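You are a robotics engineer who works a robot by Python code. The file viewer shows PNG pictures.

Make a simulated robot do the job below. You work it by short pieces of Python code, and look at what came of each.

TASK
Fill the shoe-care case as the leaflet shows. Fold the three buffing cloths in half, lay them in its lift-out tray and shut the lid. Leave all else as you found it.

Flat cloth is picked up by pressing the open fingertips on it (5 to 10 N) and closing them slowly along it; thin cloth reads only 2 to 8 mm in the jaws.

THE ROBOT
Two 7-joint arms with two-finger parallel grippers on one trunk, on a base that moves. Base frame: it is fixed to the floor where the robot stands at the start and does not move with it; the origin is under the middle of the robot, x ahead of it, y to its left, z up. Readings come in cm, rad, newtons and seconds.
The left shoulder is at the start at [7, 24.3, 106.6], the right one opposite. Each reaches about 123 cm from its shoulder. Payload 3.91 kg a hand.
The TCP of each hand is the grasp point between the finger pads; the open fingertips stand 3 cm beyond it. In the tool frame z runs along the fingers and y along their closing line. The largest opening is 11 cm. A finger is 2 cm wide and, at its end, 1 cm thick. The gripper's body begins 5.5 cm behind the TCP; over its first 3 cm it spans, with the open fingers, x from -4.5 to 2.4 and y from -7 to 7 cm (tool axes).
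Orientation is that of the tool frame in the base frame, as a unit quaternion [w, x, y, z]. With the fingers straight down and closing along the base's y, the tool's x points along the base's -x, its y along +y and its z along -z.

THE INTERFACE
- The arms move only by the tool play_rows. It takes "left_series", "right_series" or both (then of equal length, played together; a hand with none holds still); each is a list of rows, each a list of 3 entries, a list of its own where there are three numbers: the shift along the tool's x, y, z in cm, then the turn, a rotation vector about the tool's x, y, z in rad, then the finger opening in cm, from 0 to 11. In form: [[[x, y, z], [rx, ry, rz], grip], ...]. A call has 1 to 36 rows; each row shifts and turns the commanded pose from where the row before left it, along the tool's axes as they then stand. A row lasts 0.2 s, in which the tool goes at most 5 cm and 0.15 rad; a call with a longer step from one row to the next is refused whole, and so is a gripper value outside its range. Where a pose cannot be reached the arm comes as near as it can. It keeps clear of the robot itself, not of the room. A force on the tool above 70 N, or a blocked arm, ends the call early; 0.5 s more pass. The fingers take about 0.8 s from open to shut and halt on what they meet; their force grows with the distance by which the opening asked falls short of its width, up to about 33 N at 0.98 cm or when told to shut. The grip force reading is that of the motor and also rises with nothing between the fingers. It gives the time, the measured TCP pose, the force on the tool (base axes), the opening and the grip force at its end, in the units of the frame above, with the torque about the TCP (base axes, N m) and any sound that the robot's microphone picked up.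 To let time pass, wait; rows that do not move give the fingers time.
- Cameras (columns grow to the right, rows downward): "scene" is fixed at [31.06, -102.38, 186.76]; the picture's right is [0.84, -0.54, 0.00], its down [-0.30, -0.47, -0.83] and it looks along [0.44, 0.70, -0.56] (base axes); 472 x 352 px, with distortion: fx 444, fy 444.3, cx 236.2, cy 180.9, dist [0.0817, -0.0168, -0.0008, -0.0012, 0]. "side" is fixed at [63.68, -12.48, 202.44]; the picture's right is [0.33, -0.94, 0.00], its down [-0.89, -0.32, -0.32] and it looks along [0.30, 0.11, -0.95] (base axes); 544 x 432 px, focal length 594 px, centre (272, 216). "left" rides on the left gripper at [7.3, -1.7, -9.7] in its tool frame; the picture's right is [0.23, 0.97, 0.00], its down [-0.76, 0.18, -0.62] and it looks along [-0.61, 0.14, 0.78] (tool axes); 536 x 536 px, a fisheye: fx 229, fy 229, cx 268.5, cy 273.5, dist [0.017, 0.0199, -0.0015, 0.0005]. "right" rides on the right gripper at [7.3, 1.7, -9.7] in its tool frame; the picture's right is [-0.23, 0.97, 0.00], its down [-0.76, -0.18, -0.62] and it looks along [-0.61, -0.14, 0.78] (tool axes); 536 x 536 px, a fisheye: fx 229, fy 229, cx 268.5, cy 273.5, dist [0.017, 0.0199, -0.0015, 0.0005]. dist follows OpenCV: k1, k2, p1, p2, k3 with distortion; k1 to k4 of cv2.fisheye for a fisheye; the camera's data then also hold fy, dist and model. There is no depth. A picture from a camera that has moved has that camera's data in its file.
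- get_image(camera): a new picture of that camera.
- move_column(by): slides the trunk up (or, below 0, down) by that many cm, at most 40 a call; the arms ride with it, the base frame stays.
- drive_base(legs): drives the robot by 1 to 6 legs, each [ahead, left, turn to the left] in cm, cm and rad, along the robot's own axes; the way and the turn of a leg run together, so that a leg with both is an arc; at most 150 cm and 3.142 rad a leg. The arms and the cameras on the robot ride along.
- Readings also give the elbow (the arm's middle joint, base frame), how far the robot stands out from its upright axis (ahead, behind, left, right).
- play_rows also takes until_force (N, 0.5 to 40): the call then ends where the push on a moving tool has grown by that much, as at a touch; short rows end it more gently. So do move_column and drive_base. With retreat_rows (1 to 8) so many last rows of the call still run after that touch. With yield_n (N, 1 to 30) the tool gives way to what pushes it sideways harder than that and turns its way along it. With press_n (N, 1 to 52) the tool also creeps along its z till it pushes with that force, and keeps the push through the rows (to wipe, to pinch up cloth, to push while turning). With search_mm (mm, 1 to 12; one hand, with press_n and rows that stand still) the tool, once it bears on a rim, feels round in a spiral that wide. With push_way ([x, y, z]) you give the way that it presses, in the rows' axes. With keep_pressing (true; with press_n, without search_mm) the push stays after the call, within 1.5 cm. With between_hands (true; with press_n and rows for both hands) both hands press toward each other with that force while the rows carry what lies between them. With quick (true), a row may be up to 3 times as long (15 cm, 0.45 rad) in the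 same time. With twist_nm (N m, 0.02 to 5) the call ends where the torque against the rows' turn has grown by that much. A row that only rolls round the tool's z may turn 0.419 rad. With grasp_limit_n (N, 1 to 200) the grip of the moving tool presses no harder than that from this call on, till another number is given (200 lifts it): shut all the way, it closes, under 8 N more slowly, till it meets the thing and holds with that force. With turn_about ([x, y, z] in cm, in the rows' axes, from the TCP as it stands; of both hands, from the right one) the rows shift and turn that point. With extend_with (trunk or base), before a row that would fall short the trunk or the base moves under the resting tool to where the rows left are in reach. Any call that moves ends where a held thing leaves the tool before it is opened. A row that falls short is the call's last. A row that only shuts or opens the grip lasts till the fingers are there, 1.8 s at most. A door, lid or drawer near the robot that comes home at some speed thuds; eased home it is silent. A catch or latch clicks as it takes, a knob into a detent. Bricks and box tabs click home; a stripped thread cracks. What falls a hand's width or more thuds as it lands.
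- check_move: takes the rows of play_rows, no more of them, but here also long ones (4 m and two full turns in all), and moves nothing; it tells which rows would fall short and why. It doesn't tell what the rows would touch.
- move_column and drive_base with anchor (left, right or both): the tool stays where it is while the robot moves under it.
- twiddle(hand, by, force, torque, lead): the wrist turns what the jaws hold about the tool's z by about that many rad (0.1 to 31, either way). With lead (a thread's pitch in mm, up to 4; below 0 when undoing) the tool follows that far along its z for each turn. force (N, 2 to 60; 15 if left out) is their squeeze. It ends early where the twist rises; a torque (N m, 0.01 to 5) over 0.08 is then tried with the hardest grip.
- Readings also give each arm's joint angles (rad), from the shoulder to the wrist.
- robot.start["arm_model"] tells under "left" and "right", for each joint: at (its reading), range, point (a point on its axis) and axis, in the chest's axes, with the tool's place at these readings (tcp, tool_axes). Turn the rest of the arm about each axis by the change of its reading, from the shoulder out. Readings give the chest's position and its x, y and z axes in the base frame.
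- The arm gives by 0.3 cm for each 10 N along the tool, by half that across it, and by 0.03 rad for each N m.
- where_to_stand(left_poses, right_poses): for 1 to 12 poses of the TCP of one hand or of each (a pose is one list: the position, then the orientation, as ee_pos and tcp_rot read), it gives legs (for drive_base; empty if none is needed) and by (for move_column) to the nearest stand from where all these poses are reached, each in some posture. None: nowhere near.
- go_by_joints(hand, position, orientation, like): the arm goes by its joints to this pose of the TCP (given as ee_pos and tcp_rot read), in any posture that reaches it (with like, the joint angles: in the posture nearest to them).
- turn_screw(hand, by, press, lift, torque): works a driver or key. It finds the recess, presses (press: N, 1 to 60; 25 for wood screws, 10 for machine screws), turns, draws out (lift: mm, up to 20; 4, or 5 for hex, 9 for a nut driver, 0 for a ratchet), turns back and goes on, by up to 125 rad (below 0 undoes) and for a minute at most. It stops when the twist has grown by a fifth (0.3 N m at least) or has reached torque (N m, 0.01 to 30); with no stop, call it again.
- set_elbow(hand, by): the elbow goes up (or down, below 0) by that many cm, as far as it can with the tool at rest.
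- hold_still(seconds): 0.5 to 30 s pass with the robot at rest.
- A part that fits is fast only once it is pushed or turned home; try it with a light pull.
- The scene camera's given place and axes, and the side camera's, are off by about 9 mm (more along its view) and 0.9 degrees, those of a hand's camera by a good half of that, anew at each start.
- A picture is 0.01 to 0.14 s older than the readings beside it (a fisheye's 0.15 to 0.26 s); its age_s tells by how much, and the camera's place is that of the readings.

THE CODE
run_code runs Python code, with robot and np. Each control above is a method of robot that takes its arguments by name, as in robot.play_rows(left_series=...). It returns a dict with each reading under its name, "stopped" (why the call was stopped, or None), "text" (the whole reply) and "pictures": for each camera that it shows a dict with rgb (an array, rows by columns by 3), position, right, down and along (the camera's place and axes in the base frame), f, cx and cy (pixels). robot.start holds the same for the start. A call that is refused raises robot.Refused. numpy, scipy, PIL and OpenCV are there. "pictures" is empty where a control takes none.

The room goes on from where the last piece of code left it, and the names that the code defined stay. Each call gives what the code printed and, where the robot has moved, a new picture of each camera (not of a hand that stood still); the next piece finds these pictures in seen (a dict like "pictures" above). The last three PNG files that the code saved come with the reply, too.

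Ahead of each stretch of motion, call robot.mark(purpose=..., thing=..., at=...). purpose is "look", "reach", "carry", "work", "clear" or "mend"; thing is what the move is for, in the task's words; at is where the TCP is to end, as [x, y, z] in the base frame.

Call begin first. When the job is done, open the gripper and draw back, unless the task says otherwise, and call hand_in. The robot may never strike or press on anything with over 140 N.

Request:
begin()

```text
The code runs in /workdir/runs/start0.
t: 0.0
left_ee_pos: [85.26, 17.24, 97.7]
left_tcp_rot: [0.0, -0.001, 1.0, 0.001]
left_force: [0.0, 0.0, 0.0]
left_ft_torque: [0.0, 0.0, 0.0]
left_width: 10.99
left_grasp_force: 0.0
left_joint angles: [1.635, 0.665, -1.459, 1.587, 1.618, -1.716, 0.929]
left_elbow: [51.7, 54.7, 109.8]
right_ee_pos: [58.09, -45.76, 96.18]
right_tcp_rot: [-0.001, -0.001, 1.0, 0.0]
right_force: [0.0, 0.0, 0.0]
right_ft_torque: [0.0, 0.0, 0.0]
right_width: 10.99
right_grasp_force: 0.1
right_joint angles: [1.639, 1.414, -1.445, 2.171, -1.459, 1.719, -2.377]
right_elbow: [19.1, -77.1, 107.8]
trunk travel left (down, up): [-51.1, 42.9]
robot x, y, heading: [-0.09, 0.08, -0.0]
stands out: [91.0, 27.0, 63.0, 86.0]
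chest position: [0.92, -0.22, 106.48]
chest axes: [[1.0, 0.0002, -0.0087], [-0.0002, 1.0, 0.0021], [0.0087, -0.0021, 1.0]]
at 0 s; pictures: scene, right, left, side
```

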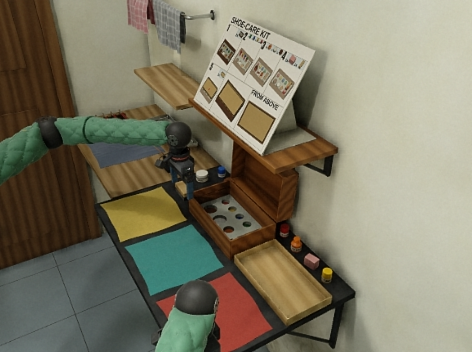

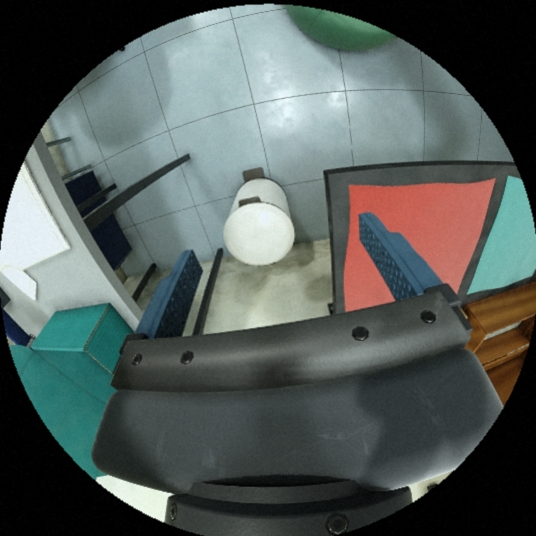

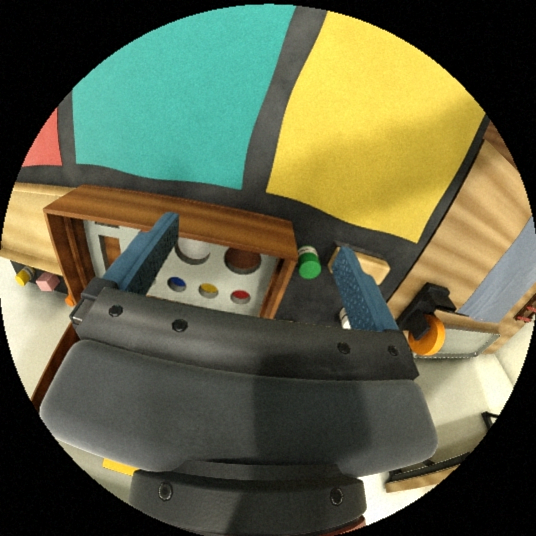

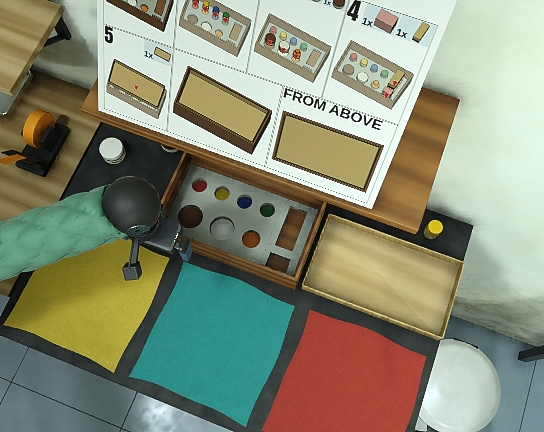

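```python
import cv2, json
from PIL import Image
st=robot.start
print(st.keys())
for k,p in st['pictures'].items():
    print(k,{a:(b if a!='rgb' else b.shape) for a,b in p.items()})
print(st['arm_model'])
def save(img,name,box=None,s=3):
    im=Image.fromarray(img)
    if box: im=im.crop(box)
    im=im.resize((int(im.width*s),int(im.height*s)),Image.LANCZOS)
    im.save(name)
save(st['pictures']['side']['rgb'],'a.png',(80,0,470,240),3.5)
save(st['pictures']['scene']['rgb'],'b.png',(170,0,350,170),6)
save(st['pictures']['scene']['rgb'],'c.png',(80,130,380,352),4)
```

```text
dict_keys(['stopped', 'text', 't', 'left_ee_pos', 'left_tcp_rot', 'left_force', 'left_ft_torque', 'left_width', 'left_grasp_force', 'left_joint angles', 'left_elbow', 'right_ee_pos', 'right_tcp_rot', 'right_force', 'right_ft_torque', 'right_width', 'right_grasp_force', 'right_joint angles', 'right_elbow', 'trunk travel left (down, up)', 'robot x, y, heading', 'stands out', 'chest position', 'chest axes', 'pictures', 'arm_model'])
scene {'position': array([  31.06, -102.38,  186.76]), 'right': array([ 0.8435, -0.5372,  0.    ]), 'down': array([-0.3017, -0.4738, -0.8273]), 'along': array([ 0.4444,  0.6978, -0.5617]), 'f': 444.0, 'cx': 236.2, 'cy': 180.9, 'fy': 444.3, 'dist': array([ 0.0817, -0.0168, -0.0008, -0.0012,  0.    ]), 'model': 'radial', 'age_s': 0.066, 'rgb': (352, 472, 3)}
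right {'position': array([ 50.93, -44.12, 105.88]), 'right': array([2.252e-01, 9.743e-01, 1.000e-04]), 'down': array([ 0.7632, -0.1765,  0.6216]), 'along': array([ 0.6058, -0.1399, -0.7833]), 'f': 229.0, 'cx': 268.5, 'cy': 273.5, 'fy': 229.0, 'dist': array([ 0.017 ,  0.0199, -0.0015,  0.0005]), 'model': 'fisheye', 'age_s': 0.237, 'rgb': (536, 536, 3)}
left {'position': array([ 77.93,  15.49, 107.36]), 'right': array([-0.2294,  0.9733,  0.0018]), 'down': array([0.7619, 0.1785, 0.6226]), 'along': array([ 0.6056,  0.1441, -0.7826]), 'f': 229.0, 'cx': 268.5, 'cy': 273.5, 'fy': 229.0, 'dist': array([ 0.017 ,  0.0199, -0.0015,  0.0005]), 'model': 'fisheye', 'age_s': 0.208, 'rgb': (536, 536, 3)}
side {'position': array([ 63.68, -12.48, 202.44]), 'right': array([ 0.333 , -0.9429,  0.    ]), 'down': array([-0.8936, -0.3156, -0.3192]), 'along': array([ 0.301 ,  0.1063, -0.9477]), 'f': 593.5, 'cx': 272.0, 'cy': 216.0, 'age_s': 0.104, 'rgb': (432, 544, 3)}
{'left': {'at': [1.63485, 0.6648, -1.45979, 1.58581, 1.61775, -1.71496, 0.92799], 'range': [[-1.15192, 2.96706], [-0.40143, 2.56563], [-2.56563, 2.56563], [0.03491, 2.51327], [-2.86234, 2.86234], [-2.00713, 2.00713], [-3.00197, 3.00197]], 'point': [[6.08, 15.81, 0.09], [6.08, 24.47, 0.08], [18.81, 34.48, 0.98], [50.77, 54.93, 3.68], [63.17, 44.54, 6.38], [83.24, 17.69, 11.67], [83.34, 17.67, 6.17]], 'axis': [[0.0, -1.0, 0.0021], [-0.0726, 0.0021, 0.9974], [-0.785, -0.617, -0.0559], [0.1403, -0.0892, -0.9861], [-0.5915, 0.7911, -0.1557], [-0.7997, -0.6002, -0.0118], [-0.0168, 0.0027, 0.9999]], 'slides': [False, False, False, False, False, False, False], 'tcp': [83.56, 17.64, -7.33], 'tool_axes': [[-0.9999, -0.001, -0.0168], [-0.0009, 1.0, -0.0027], [0.0168, -0.0027, -0.9999]]}, 'right': {'at': [1.63869, 1.41319, -1.44566, 2.17032,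 -1.45892, 1.7188, -2.37644], 'range': [[-1.15192, 2.96706], [-0.40143, 2.56563], [-2.56563, 2.56563], [0.03491, 2.51327], [-2.86234, 2.86234], [-2.00713, 2.00713], [-3.00197, 3.00197]], 'point': [[6.08, -15.36, 0.16], [6.08, -24.03, 0.18], [8.61, -40.05, 0.41], [18.13, -76.86, 1.68], [31.98, -68.59, 4.63], [56.1, -45.3, 9.94], [56.19, -45.32, 4.45]], 'axis': [[0.0, -1.0, 0.0021], [0.0764, -0.0021, -0.9971], [0.1565, -0.9876, 0.0141], [-0.1988, -0.0176, 0.9799], [0.7104, 0.6862, 0.1564], [-0.6931, 0.7207, -0.0138], [0.0161, -0.0036, -0.9999]], 'slides': [False, False, False, False, False, False, False], 'tcp': [56.41, -45.37, -9.05], 'tool_axes': [[-0.9999, -0.0008, -0.0161], [-0.0008, 1.0, -0.0037], [0.0161, -0.0036, -0.9999]]}}
at 0 s; pictures: a.png, b.png, c.png
```

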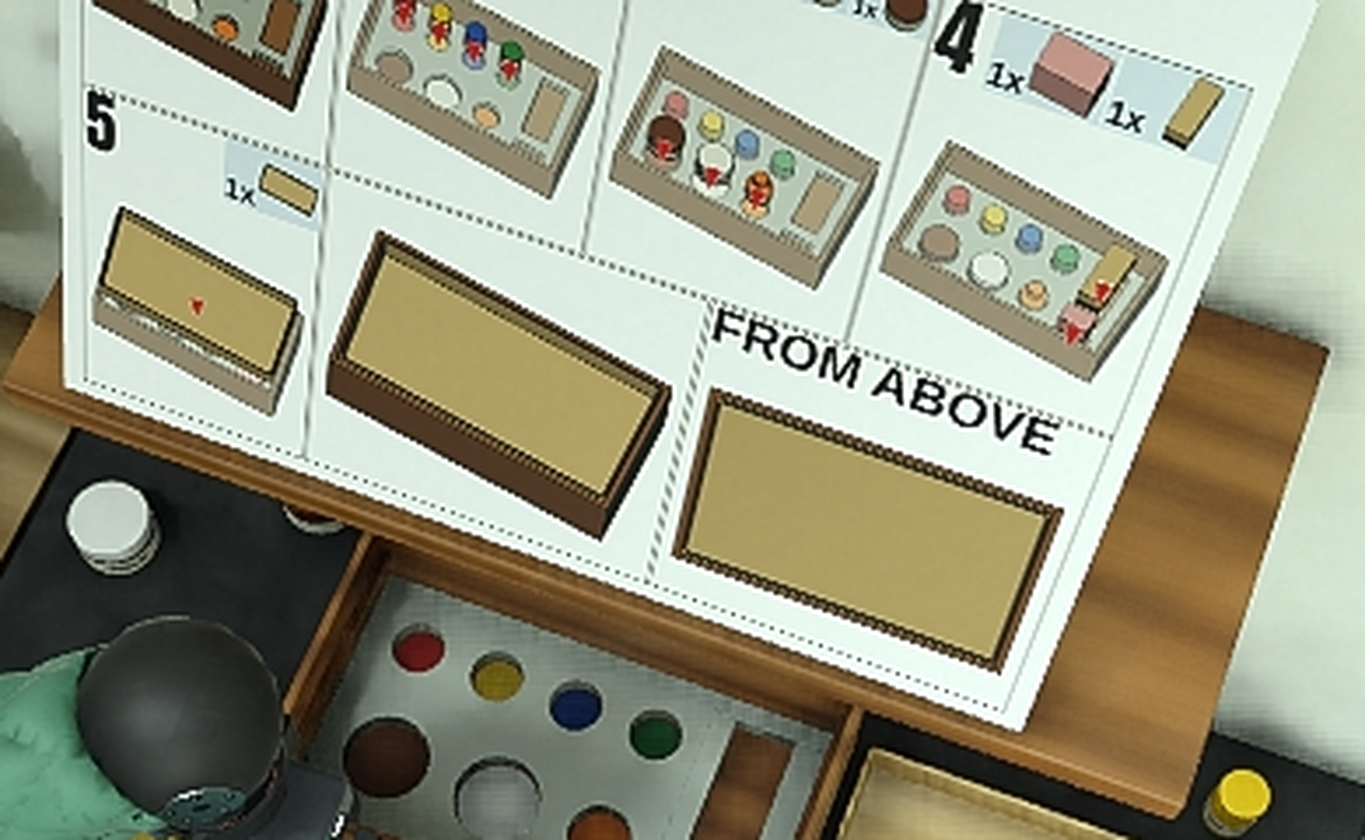

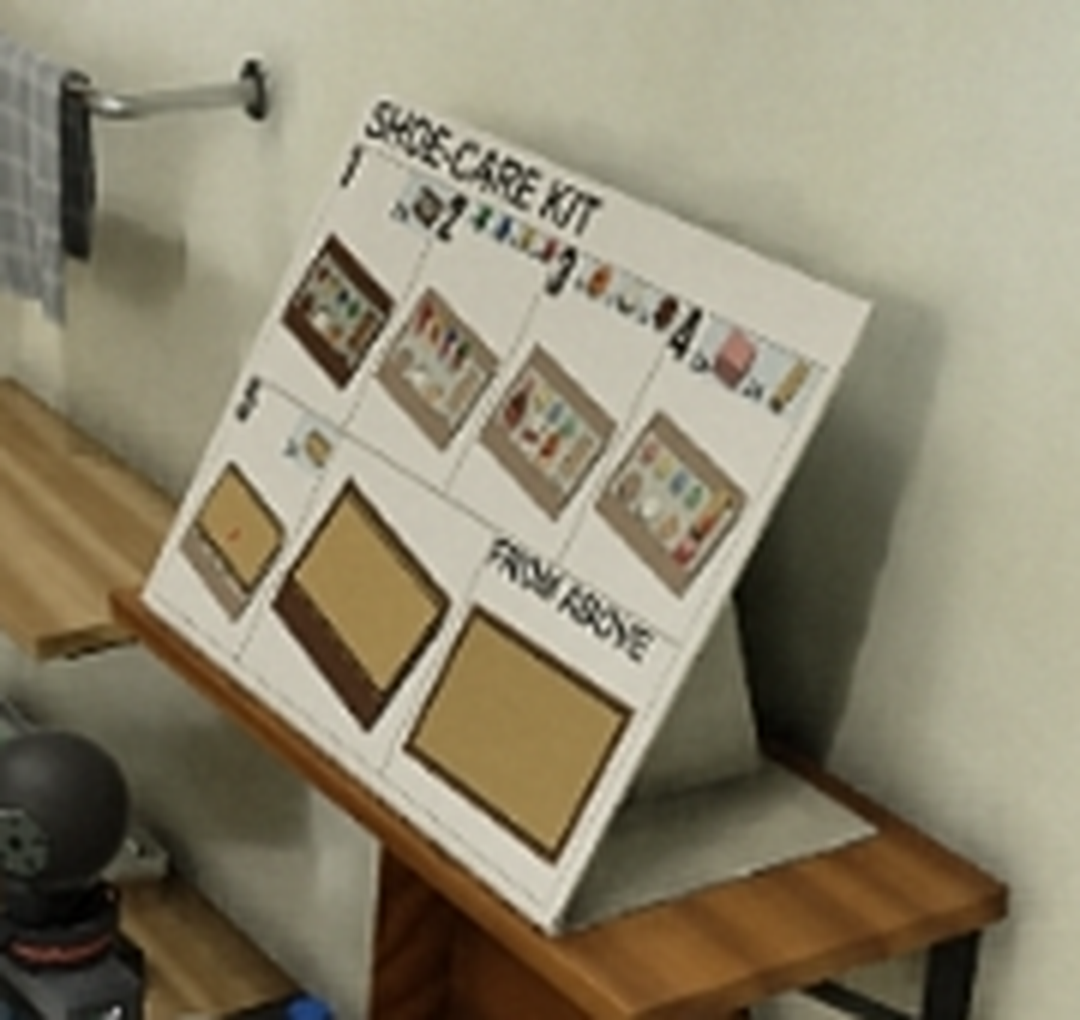

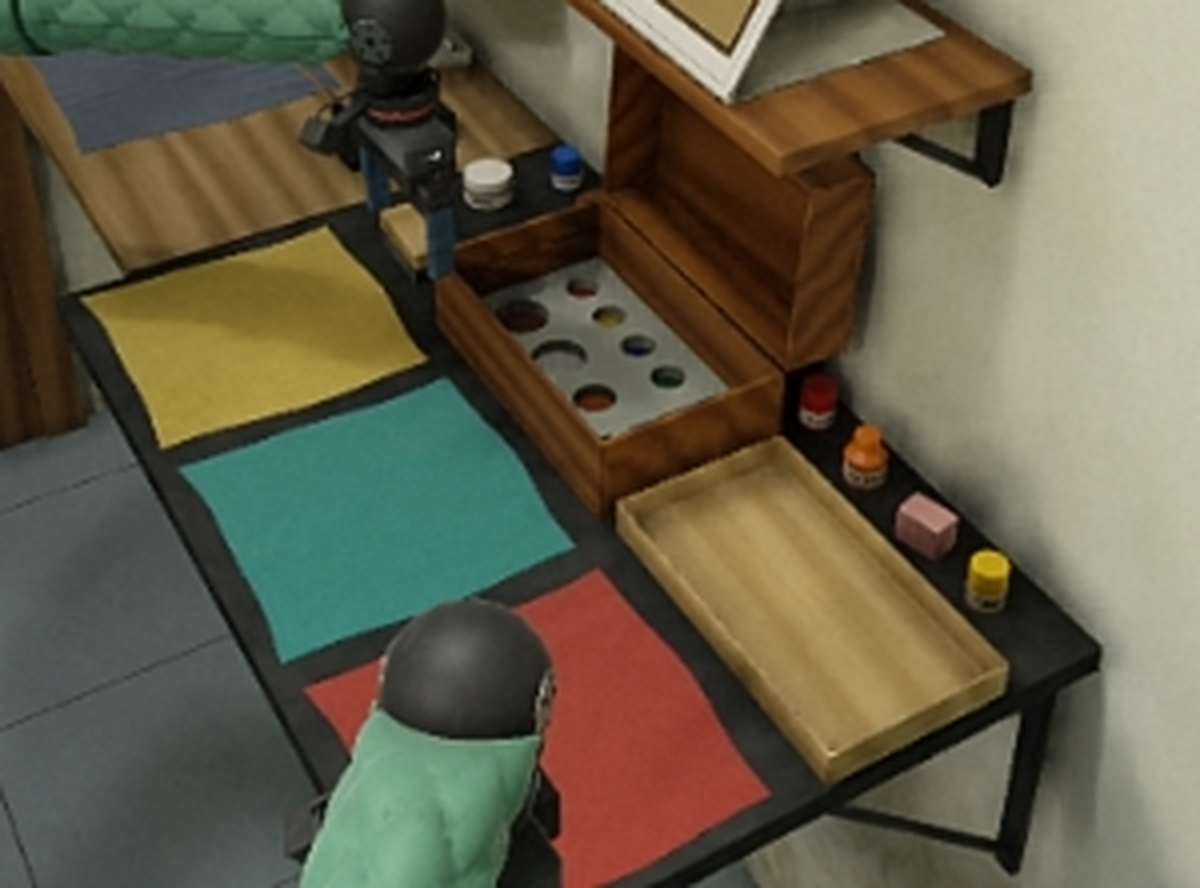

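```python
from scipy.spatial.transform import Rotation as Rot
def grab(cam,n=1):
    ps=[]
    for i in range(n):
        r=robot.get_image(camera=cam)
        ps.append(r['pictures'][cam])
    p=dict(ps[-1]); p['rgb']=np.mean([q['rgb'].astype(float) for q in ps],0).round().astype(np.uint8)
    return p
P0={c:grab(c,6) for c in ['scene','side','left','right']}
def Kd(p):
    return np.array([[p['f'],0,p['cx']],[0,p.get('fy',p['f']),p['cy']],[0,0,1.]])
def Rc(p): return np.stack([p['right'],p['down'],p['along']],1)
def ray(p,uv):
    uv=np.array(uv,float).reshape(-1,1,2)
    m=p.get('model')
    if m=='fisheye':
        K=Kd(p);d=p['dist']
        x=(uv[:,0,0]-K[0,2])/K[0,0];y=(uv[:,0,1]-K[1,2])/K[1,1]
        td=np.hypot(x,y);t=td.copy()
        for i in range(30):
            t=td/(1+d[0]*t**2+d[1]*t**4+d[2]*t**6+d[3]*t**8)
        s=np.sin(t)/np.maximum(td,1e-9)
        v=np.stack([x*s,y*s,np.cos(t)],1)
    else:
        n=cv2.undistortPoints(uv,Kd(p),np.array(p.get('dist',np.zeros(5)),float)).reshape(-1,2)
        v=np.c_[n,np.ones(len(n))]
    v=v@Rc(p).T
    return v/np.linalg.norm(v,axis=1,keepdims=True)
def proj(p,X):
    X=np.array(X,float).reshape(-1,3)
    c=(X-p['position'])@Rc(p)
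    K=Kd(p)
    if p.get('model')=='fisheye':
        d=p['dist'];r=np.hypot(c[:,0],c[:,1]);t=np.arctan2(r,c[:,2])
        td=t*(1+d[0]*t**2+d[1]*t**4+d[2]*t**6+d[3]*t**8)
        s=td/np.maximum(r,1e-9)
        return np.stack([K[0,0]*c[:,0]*s+K[0,2],K[1,1]*c[:,1]*s+K[1,2]],1)
    uv,_=cv2.projectPoints(c,np.zeros(3),np.zeros(3),K,np.array(p.get('dist',np.zeros(5)),float))
    return uv.reshape(-1,2)
def onz(p,uv,z):
    v=ray(p,uv);o=p['position']
    return o+v*((z-o[2])/v[:,2:3])
def tri(*obs):
    A=np.zeros((3,3));b=np.zeros(3)
    for p,uv in obs:
        v=ray(p,uv)[0];M=np.eye(3)-np.outer(v,v);A+=M;b+=M@p['position']
    X=np.linalg.solve(A,b)
    return X.round(2),[np.round(proj(p,X)[0]-uv,1).tolist() for p,uv in obs]
def zoom(p,name,box=None,s=3,step=20,pts=None,gam=1.0):
    img=p['rgb'] if isinstance(p,dict) else p
    if box is None: box=(0,0,img.shape[1],img.shape[0])
    x0,y0,x1,y1=box
    im=img[y0:y1,x0:x1]
    if gam!=1: im=(255*(im/255.)**gam).astype(np.uint8)
    im=cv2.resize(im,None,fx=s,fy=s,interpolation=cv2.INTER_CUBIC).copy()
    if step:
        for u in range((x0//step+1)*step,x1,step):
            X=int((u-x0+.5)*s);cv2.line(im,(X,0),(X,8),(255,255,0),1);cv2.putText(im,str(u),(X-12,20),0,0.4,(255,255,0),1)
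            for v in range((y0//step+1)*step,y1,step):
                cv2.circle(im,(X,int((v-y0+.5)*s)),1,(255,0,255),-1)
        for v in range((y0//step+1)*step,y1,step):
            Y=int((v-y0+.5)*s);cv2.line(im,(0,Y),(8,Y),(255,255,0),1);cv2.putText(im,str(v),(10,Y+4),0,0.4,(255,255,0),1)
    if pts is not None:
        for u,v in pts:
            cv2.drawMarker(im,(int((u-x0+.5)*s),int((v-y0+.5)*s)),(0,255,0),cv2.MARKER_CROSS,9,1)
    Image.fromarray(im).save(name)
zoom(P0['side'],'a.png',None,2.5)
zoom(P0['left'],'b.png',(0,140,460,400),3)
zoom(P0['scene'],'c.png',(150,130,370,340),6,10)
```

```text
at 0 s; pictures: a.png, b.png, c.png
```

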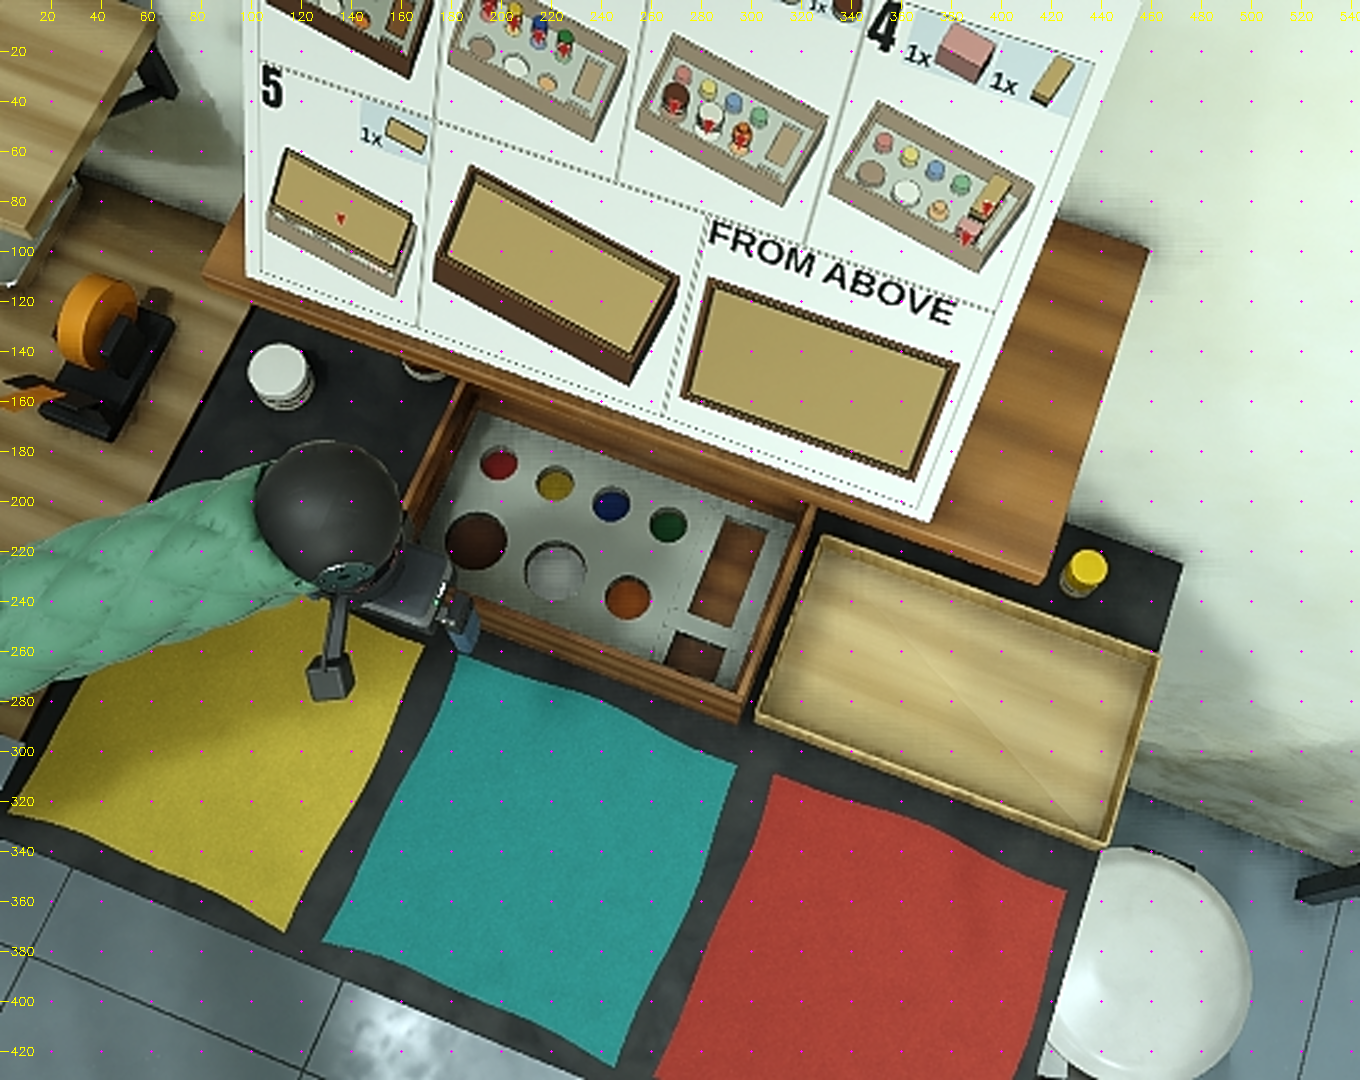

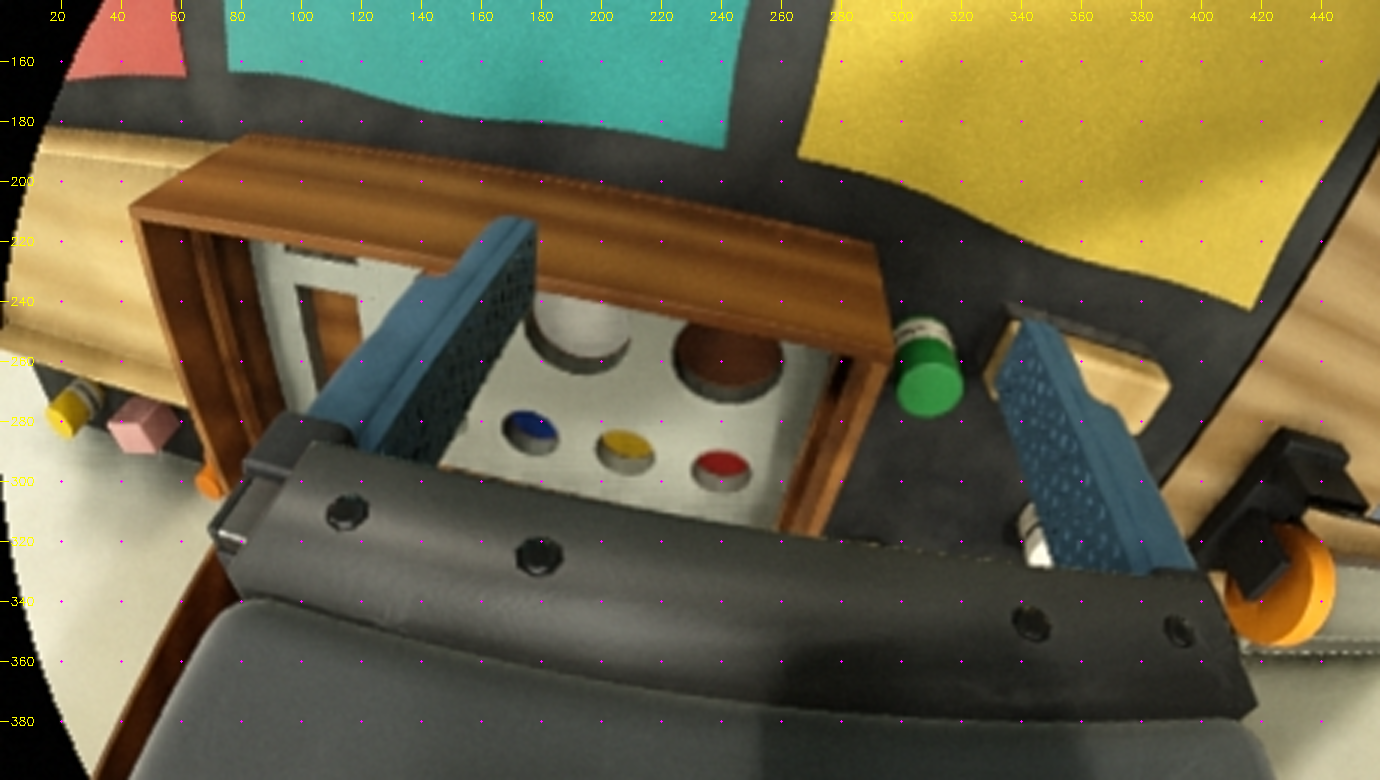

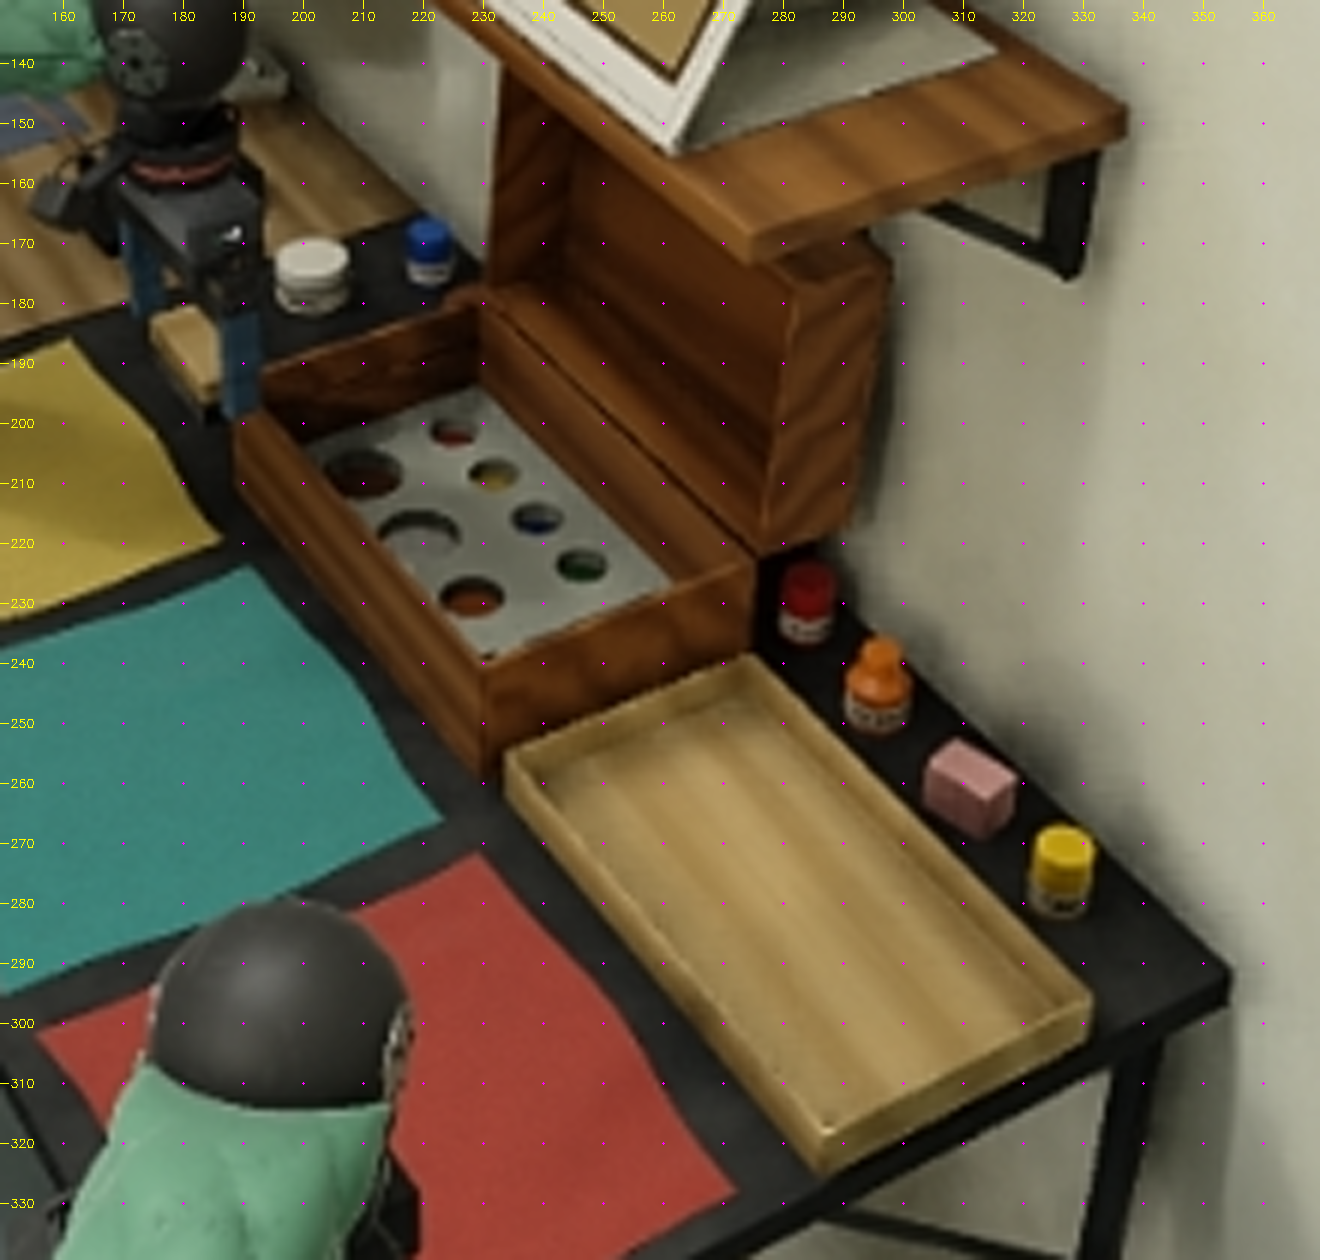

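```python
S,D,L,Rr=P0['scene'],P0['side'],P0['left'],P0['right']
pts={
'tealBL':[(D,(183.3,261.3)),(S,(191,223.8)),(L,(241.3,189))],
'tealBR':[(D,(294,305.5)),(S,(223.5,266)),(L,(75.5,163.5))],
'tealFR':[(D,(245.5,426)),(S,(150.5,295.3))],
'tealFL':[(D,(128.5,375.5)),(S,(124.8,247))],
'yelBR':[(D,(168.8,257)),(S,(186.8,219.5)),(L,(265.5,192))],
'yelBL':[(S,(161,186)),(L,(417,243))],
'yelFR':[(D,(113.5,372)),(S,(120,241.5))],
'yelFL':[(D,(3,324)),(S,(99.8,204))],
'redBL':[(D,(309,309)),(S,(229,271.5)),(L,(62,165))],
'redBR':[(D,(426,355.5)),(S,(272.3,328))],
'caseFRtop':[(D,(295.5,277)),(S,(230.5,240)),(L,(43,210))],
'caseFRbot':[(D,(294.5,288.5)),(S,(230.5,259.5)),(L,(82,184.5))],
'caseBRtop':[(D,(326,201)),(S,(275.5,223))],
'hRed':[(D,(199,184.5)),(S,(225,201.3)),(L,(240,296.5))],
'hYel':[(D,(221.3,192.5)),(S,(231.7,208.3)),(L,(208,290.3))],
'hBlu':[(D,(243.8,200.5)),(S,(239,215.8)),(L,(176.5,283.7))],
'hGrn':[(D,(266.5,209)),(S,(246.5,223.6))],
'hBrn':[(D,(189.7,215.5)),(S,(209.8,208.3)),(L,(242.3,259))],
'hWht':[(D,(221.3,227.5)),(S,(219,218.5))],
'hOra':[(D,(250.3,238)),(S,(228,228.8))],
'trayFL':[(D,(301.3,287)),(S,(233.5,255.5))],
'trayFR':[(D,(441.5,339)),(S,(286.5,319.5))],
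'trayBR':[(D,(463,262)),(S,(331.5,296))],
'trayBL':[(D,(328,213)),(S,(274.5,238.3))],
'tableBR':[(D,(472.5,225)),(S,(354.5,291.5))],
'shelfFR':[(D,(416.5,231)),(S,(274.7,168.5))],
'shelfBR':[(D,(458.5,99)),(S,(337.5,147.5))],
'yelTop':[(D,(434.3,226.5)),(S,(326.7,270)),(L,(22,279))],
'whtTop':[(D,(110.5,148)),(S,(201.5,172.5))],
}
for k,o in pts.items(): print(k,*tri(*o))
zoom(P0['right'],'a.png',(268,100,536,400),4)
zoom(P0['scene'],'b.png',(60,100,260,352),5,10)
```

```text
tealBL [86.34 14.85 80.69] [[2.2, 2.1], [1.4, -1.3], [5.3, -2.4]]
tealBR [85.53 -9.78 80.09] [[0.9, 0.8], [1.3, -1.4], [1.9, -3.7]]
tealFR [59.92 -8.12 79.42] [[-0.9, 1.2], [0.9, -0.1]]
tealFL [61.12 17.36 79.13] [[-0.8, 0.9], [0.6, -0.1]]
yelBR [86.16 17.93 80.67] [[2.9, 2.5], [1.3, -1.1], [6.6, -1.5]]
yelBL [85.8  38.98 83.4 ] [[2.0, -0.2], [4.1, -3.8]]
yelFR [60.67 20.38 79.66] [[-1.1, 1.2], [0.9, -0.1]]
yelFL [61.83 45.8  79.62] [[-1.2, 1.2], [0.9, -0.0]]
redBL [ 85.87 -12.84  79.93] [[0.4, 0.8], [1.5, -1.3], [1.5, -3.5]]
redBR [ 84.79 -37.99  79.07] [[-1.0, 1.1], [1.0, -0.3]]
caseFRtop [89.06 -8.4  88.7 ] [[0.1, 2.2], [1.0, -1.1], [1.6, -0.6]]
caseFRbot [88.77 -8.75 80.41] [[0.7, 1.2], [0.9, -1.2], [1.6, -1.9]]
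caseBRtop [106.74  -9.    88.04] [[-0.1, 0.1], [0.1, -0.0]]
hRed [102.69  17.58  82.56] [[2.1, 3.4], [0.9, -0.6], [4.4, 1.9]]
hYel [102.55  12.48  82.55] [[1.6, 3.3], [0.9, -0.8], [3.5, 1.6]]
hBlu [102.53   7.36  82.4 ] [[1.4, 3.1], [0.7, -0.9], [2.9, 1.2]]
hGrn [102.97   2.87  81.25] [[-0.9, 1.1], [0.8, -0.3]]
hBrn [95.41 16.77 82.79] [[2.2, 3.3], [1.0, -0.9], [4.9, 1.2]]
hWht [95.7  10.52 81.6 ] [[-1.0, 1.2], [0.8, -0.2]]
hOra [95.61  3.92 81.35] [[-1.0, 1.2], [0.9, -0.3]]
trayFL [89.17 -9.74 82.36] [[-0.5, 0.6], [0.5, -0.1]]
trayFR [ 88.51 -39.52  81.9 ] [[-0.9, 1.0], [0.9, -0.3]]
trayBR [105.46 -39.85  81.78] [[-0.9, 1.0], [0.9, -0.3]]
trayBL [106.25  -9.97  82.1 ] [[-0.9, 1.0], [0.8, -0.3]]
tableBR [115.21 -40.48  78.69] [[-1.4, 1.5], [1.3, -0.5]]
shelfFR [ 93.62 -23.41 122.74] [[-0.2, 0.2], [0.1, -0.1]]
shelfBR [115.9  -23.9  122.64] [[-1.1, 1.2], [0.7, -0.4]]
yelTop [110.49 -31.98  83.13] [[-1.1, 0.9], [0.8, -0.1], [-0.1, 0.2]]
whtTop [104.42  39.95  82.92] [[-0.9, 1.0], [0.7, -0.2]]
at 0 s; pictures: a.png, b.png
```

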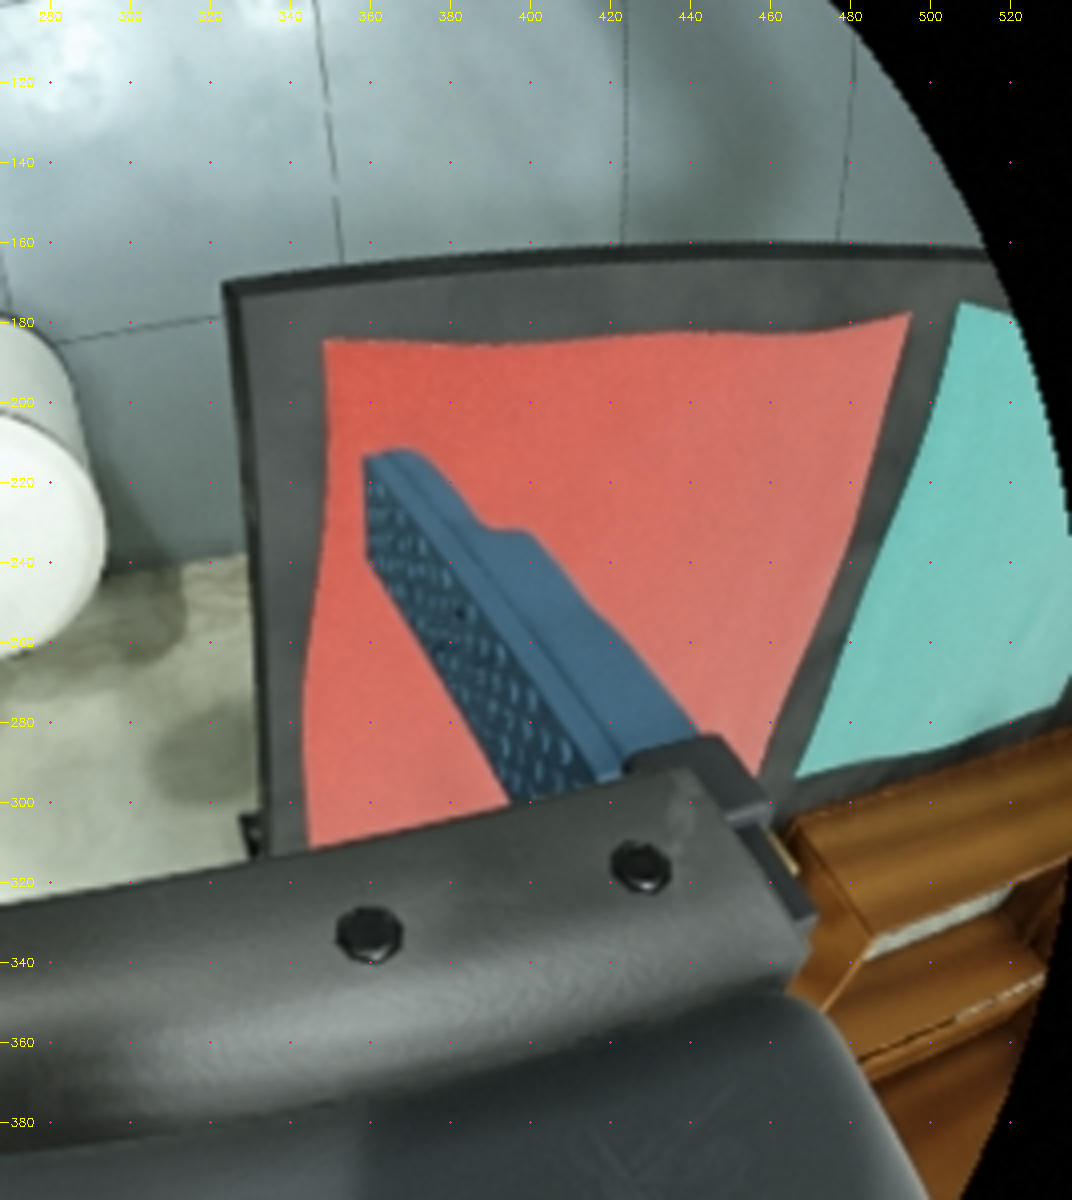

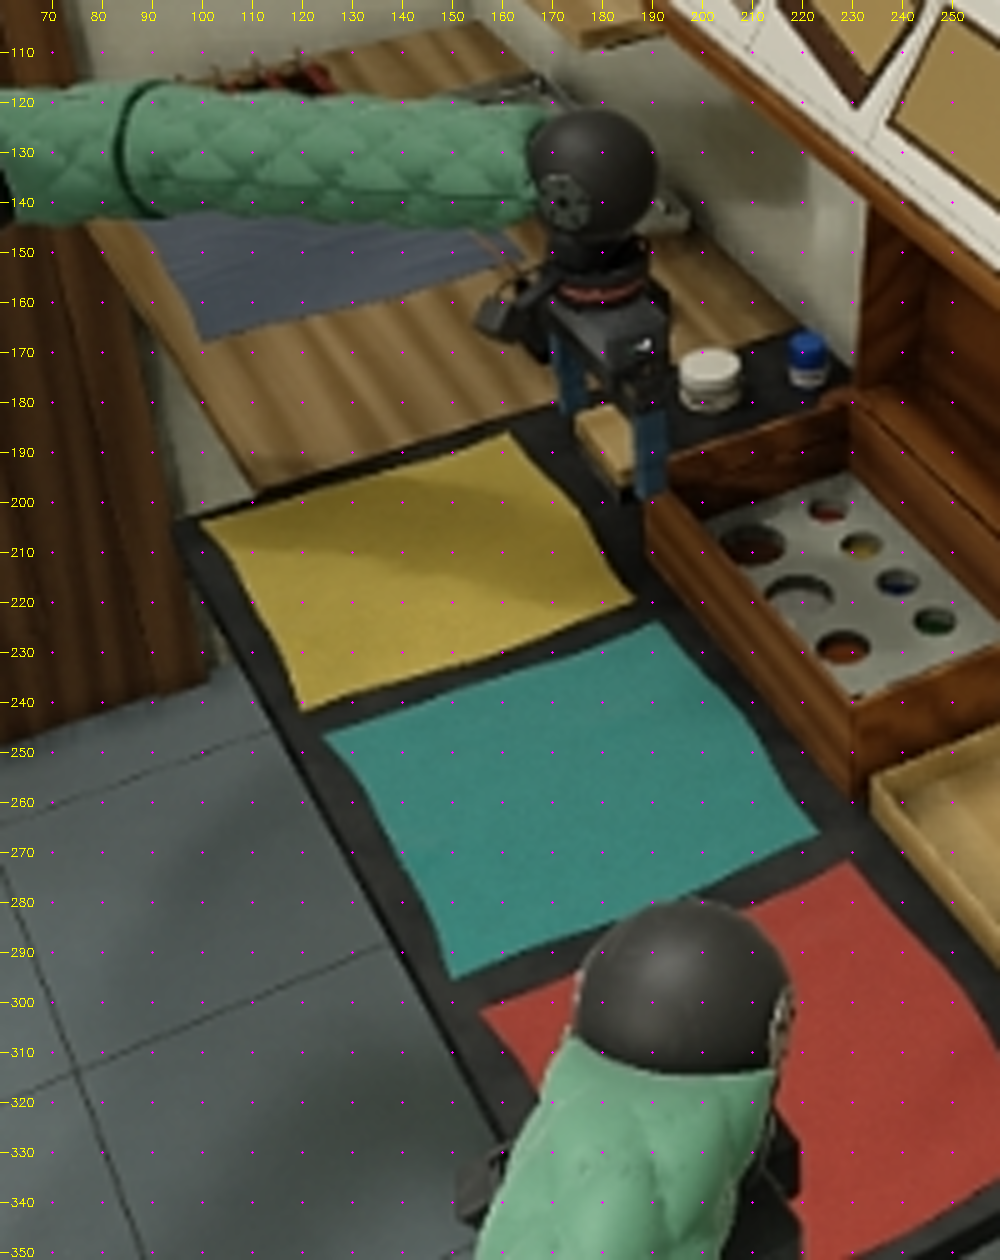

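```python
def T_of(r,h):
    q=r[h+'_tcp_rot'];R=Rot.from_quat([q[1],q[2],q[3],q[0]]).as_matrix()
    return np.array(r[h+'_ee_pos'],float),R
pl,Rl=T_of(st,'left');pr,Rr_=T_of(st,'right')
fp=np.array([[sx,sy*yy,3] for sx in(-1,1) for sy in(-1,1) for yy in (5.5,6.5)])
zoom(L,'a.png',(140,190,400,300),5,10,proj(L,pl+fp@Rl.T))
zoom(P0['right'],'b.png',(140,190,420,310),5,10,proj(P0['right'],pr+fp@Rr_.T))
zoom(D,'c.png',(90,150,340,300),5.5,10,proj(D,np.r_[pl+fp@Rl.T,[pl+[0,0,19]],[L['position']]]),gam=0.7)
print(st['left_ee_pos'],st['left_tcp_rot'])
```

```text
[85.26, 17.24, 97.7] [0.0, -0.001, 1.0, 0.001]
at 0 s; pictures: a.png, b.png, c.png
```

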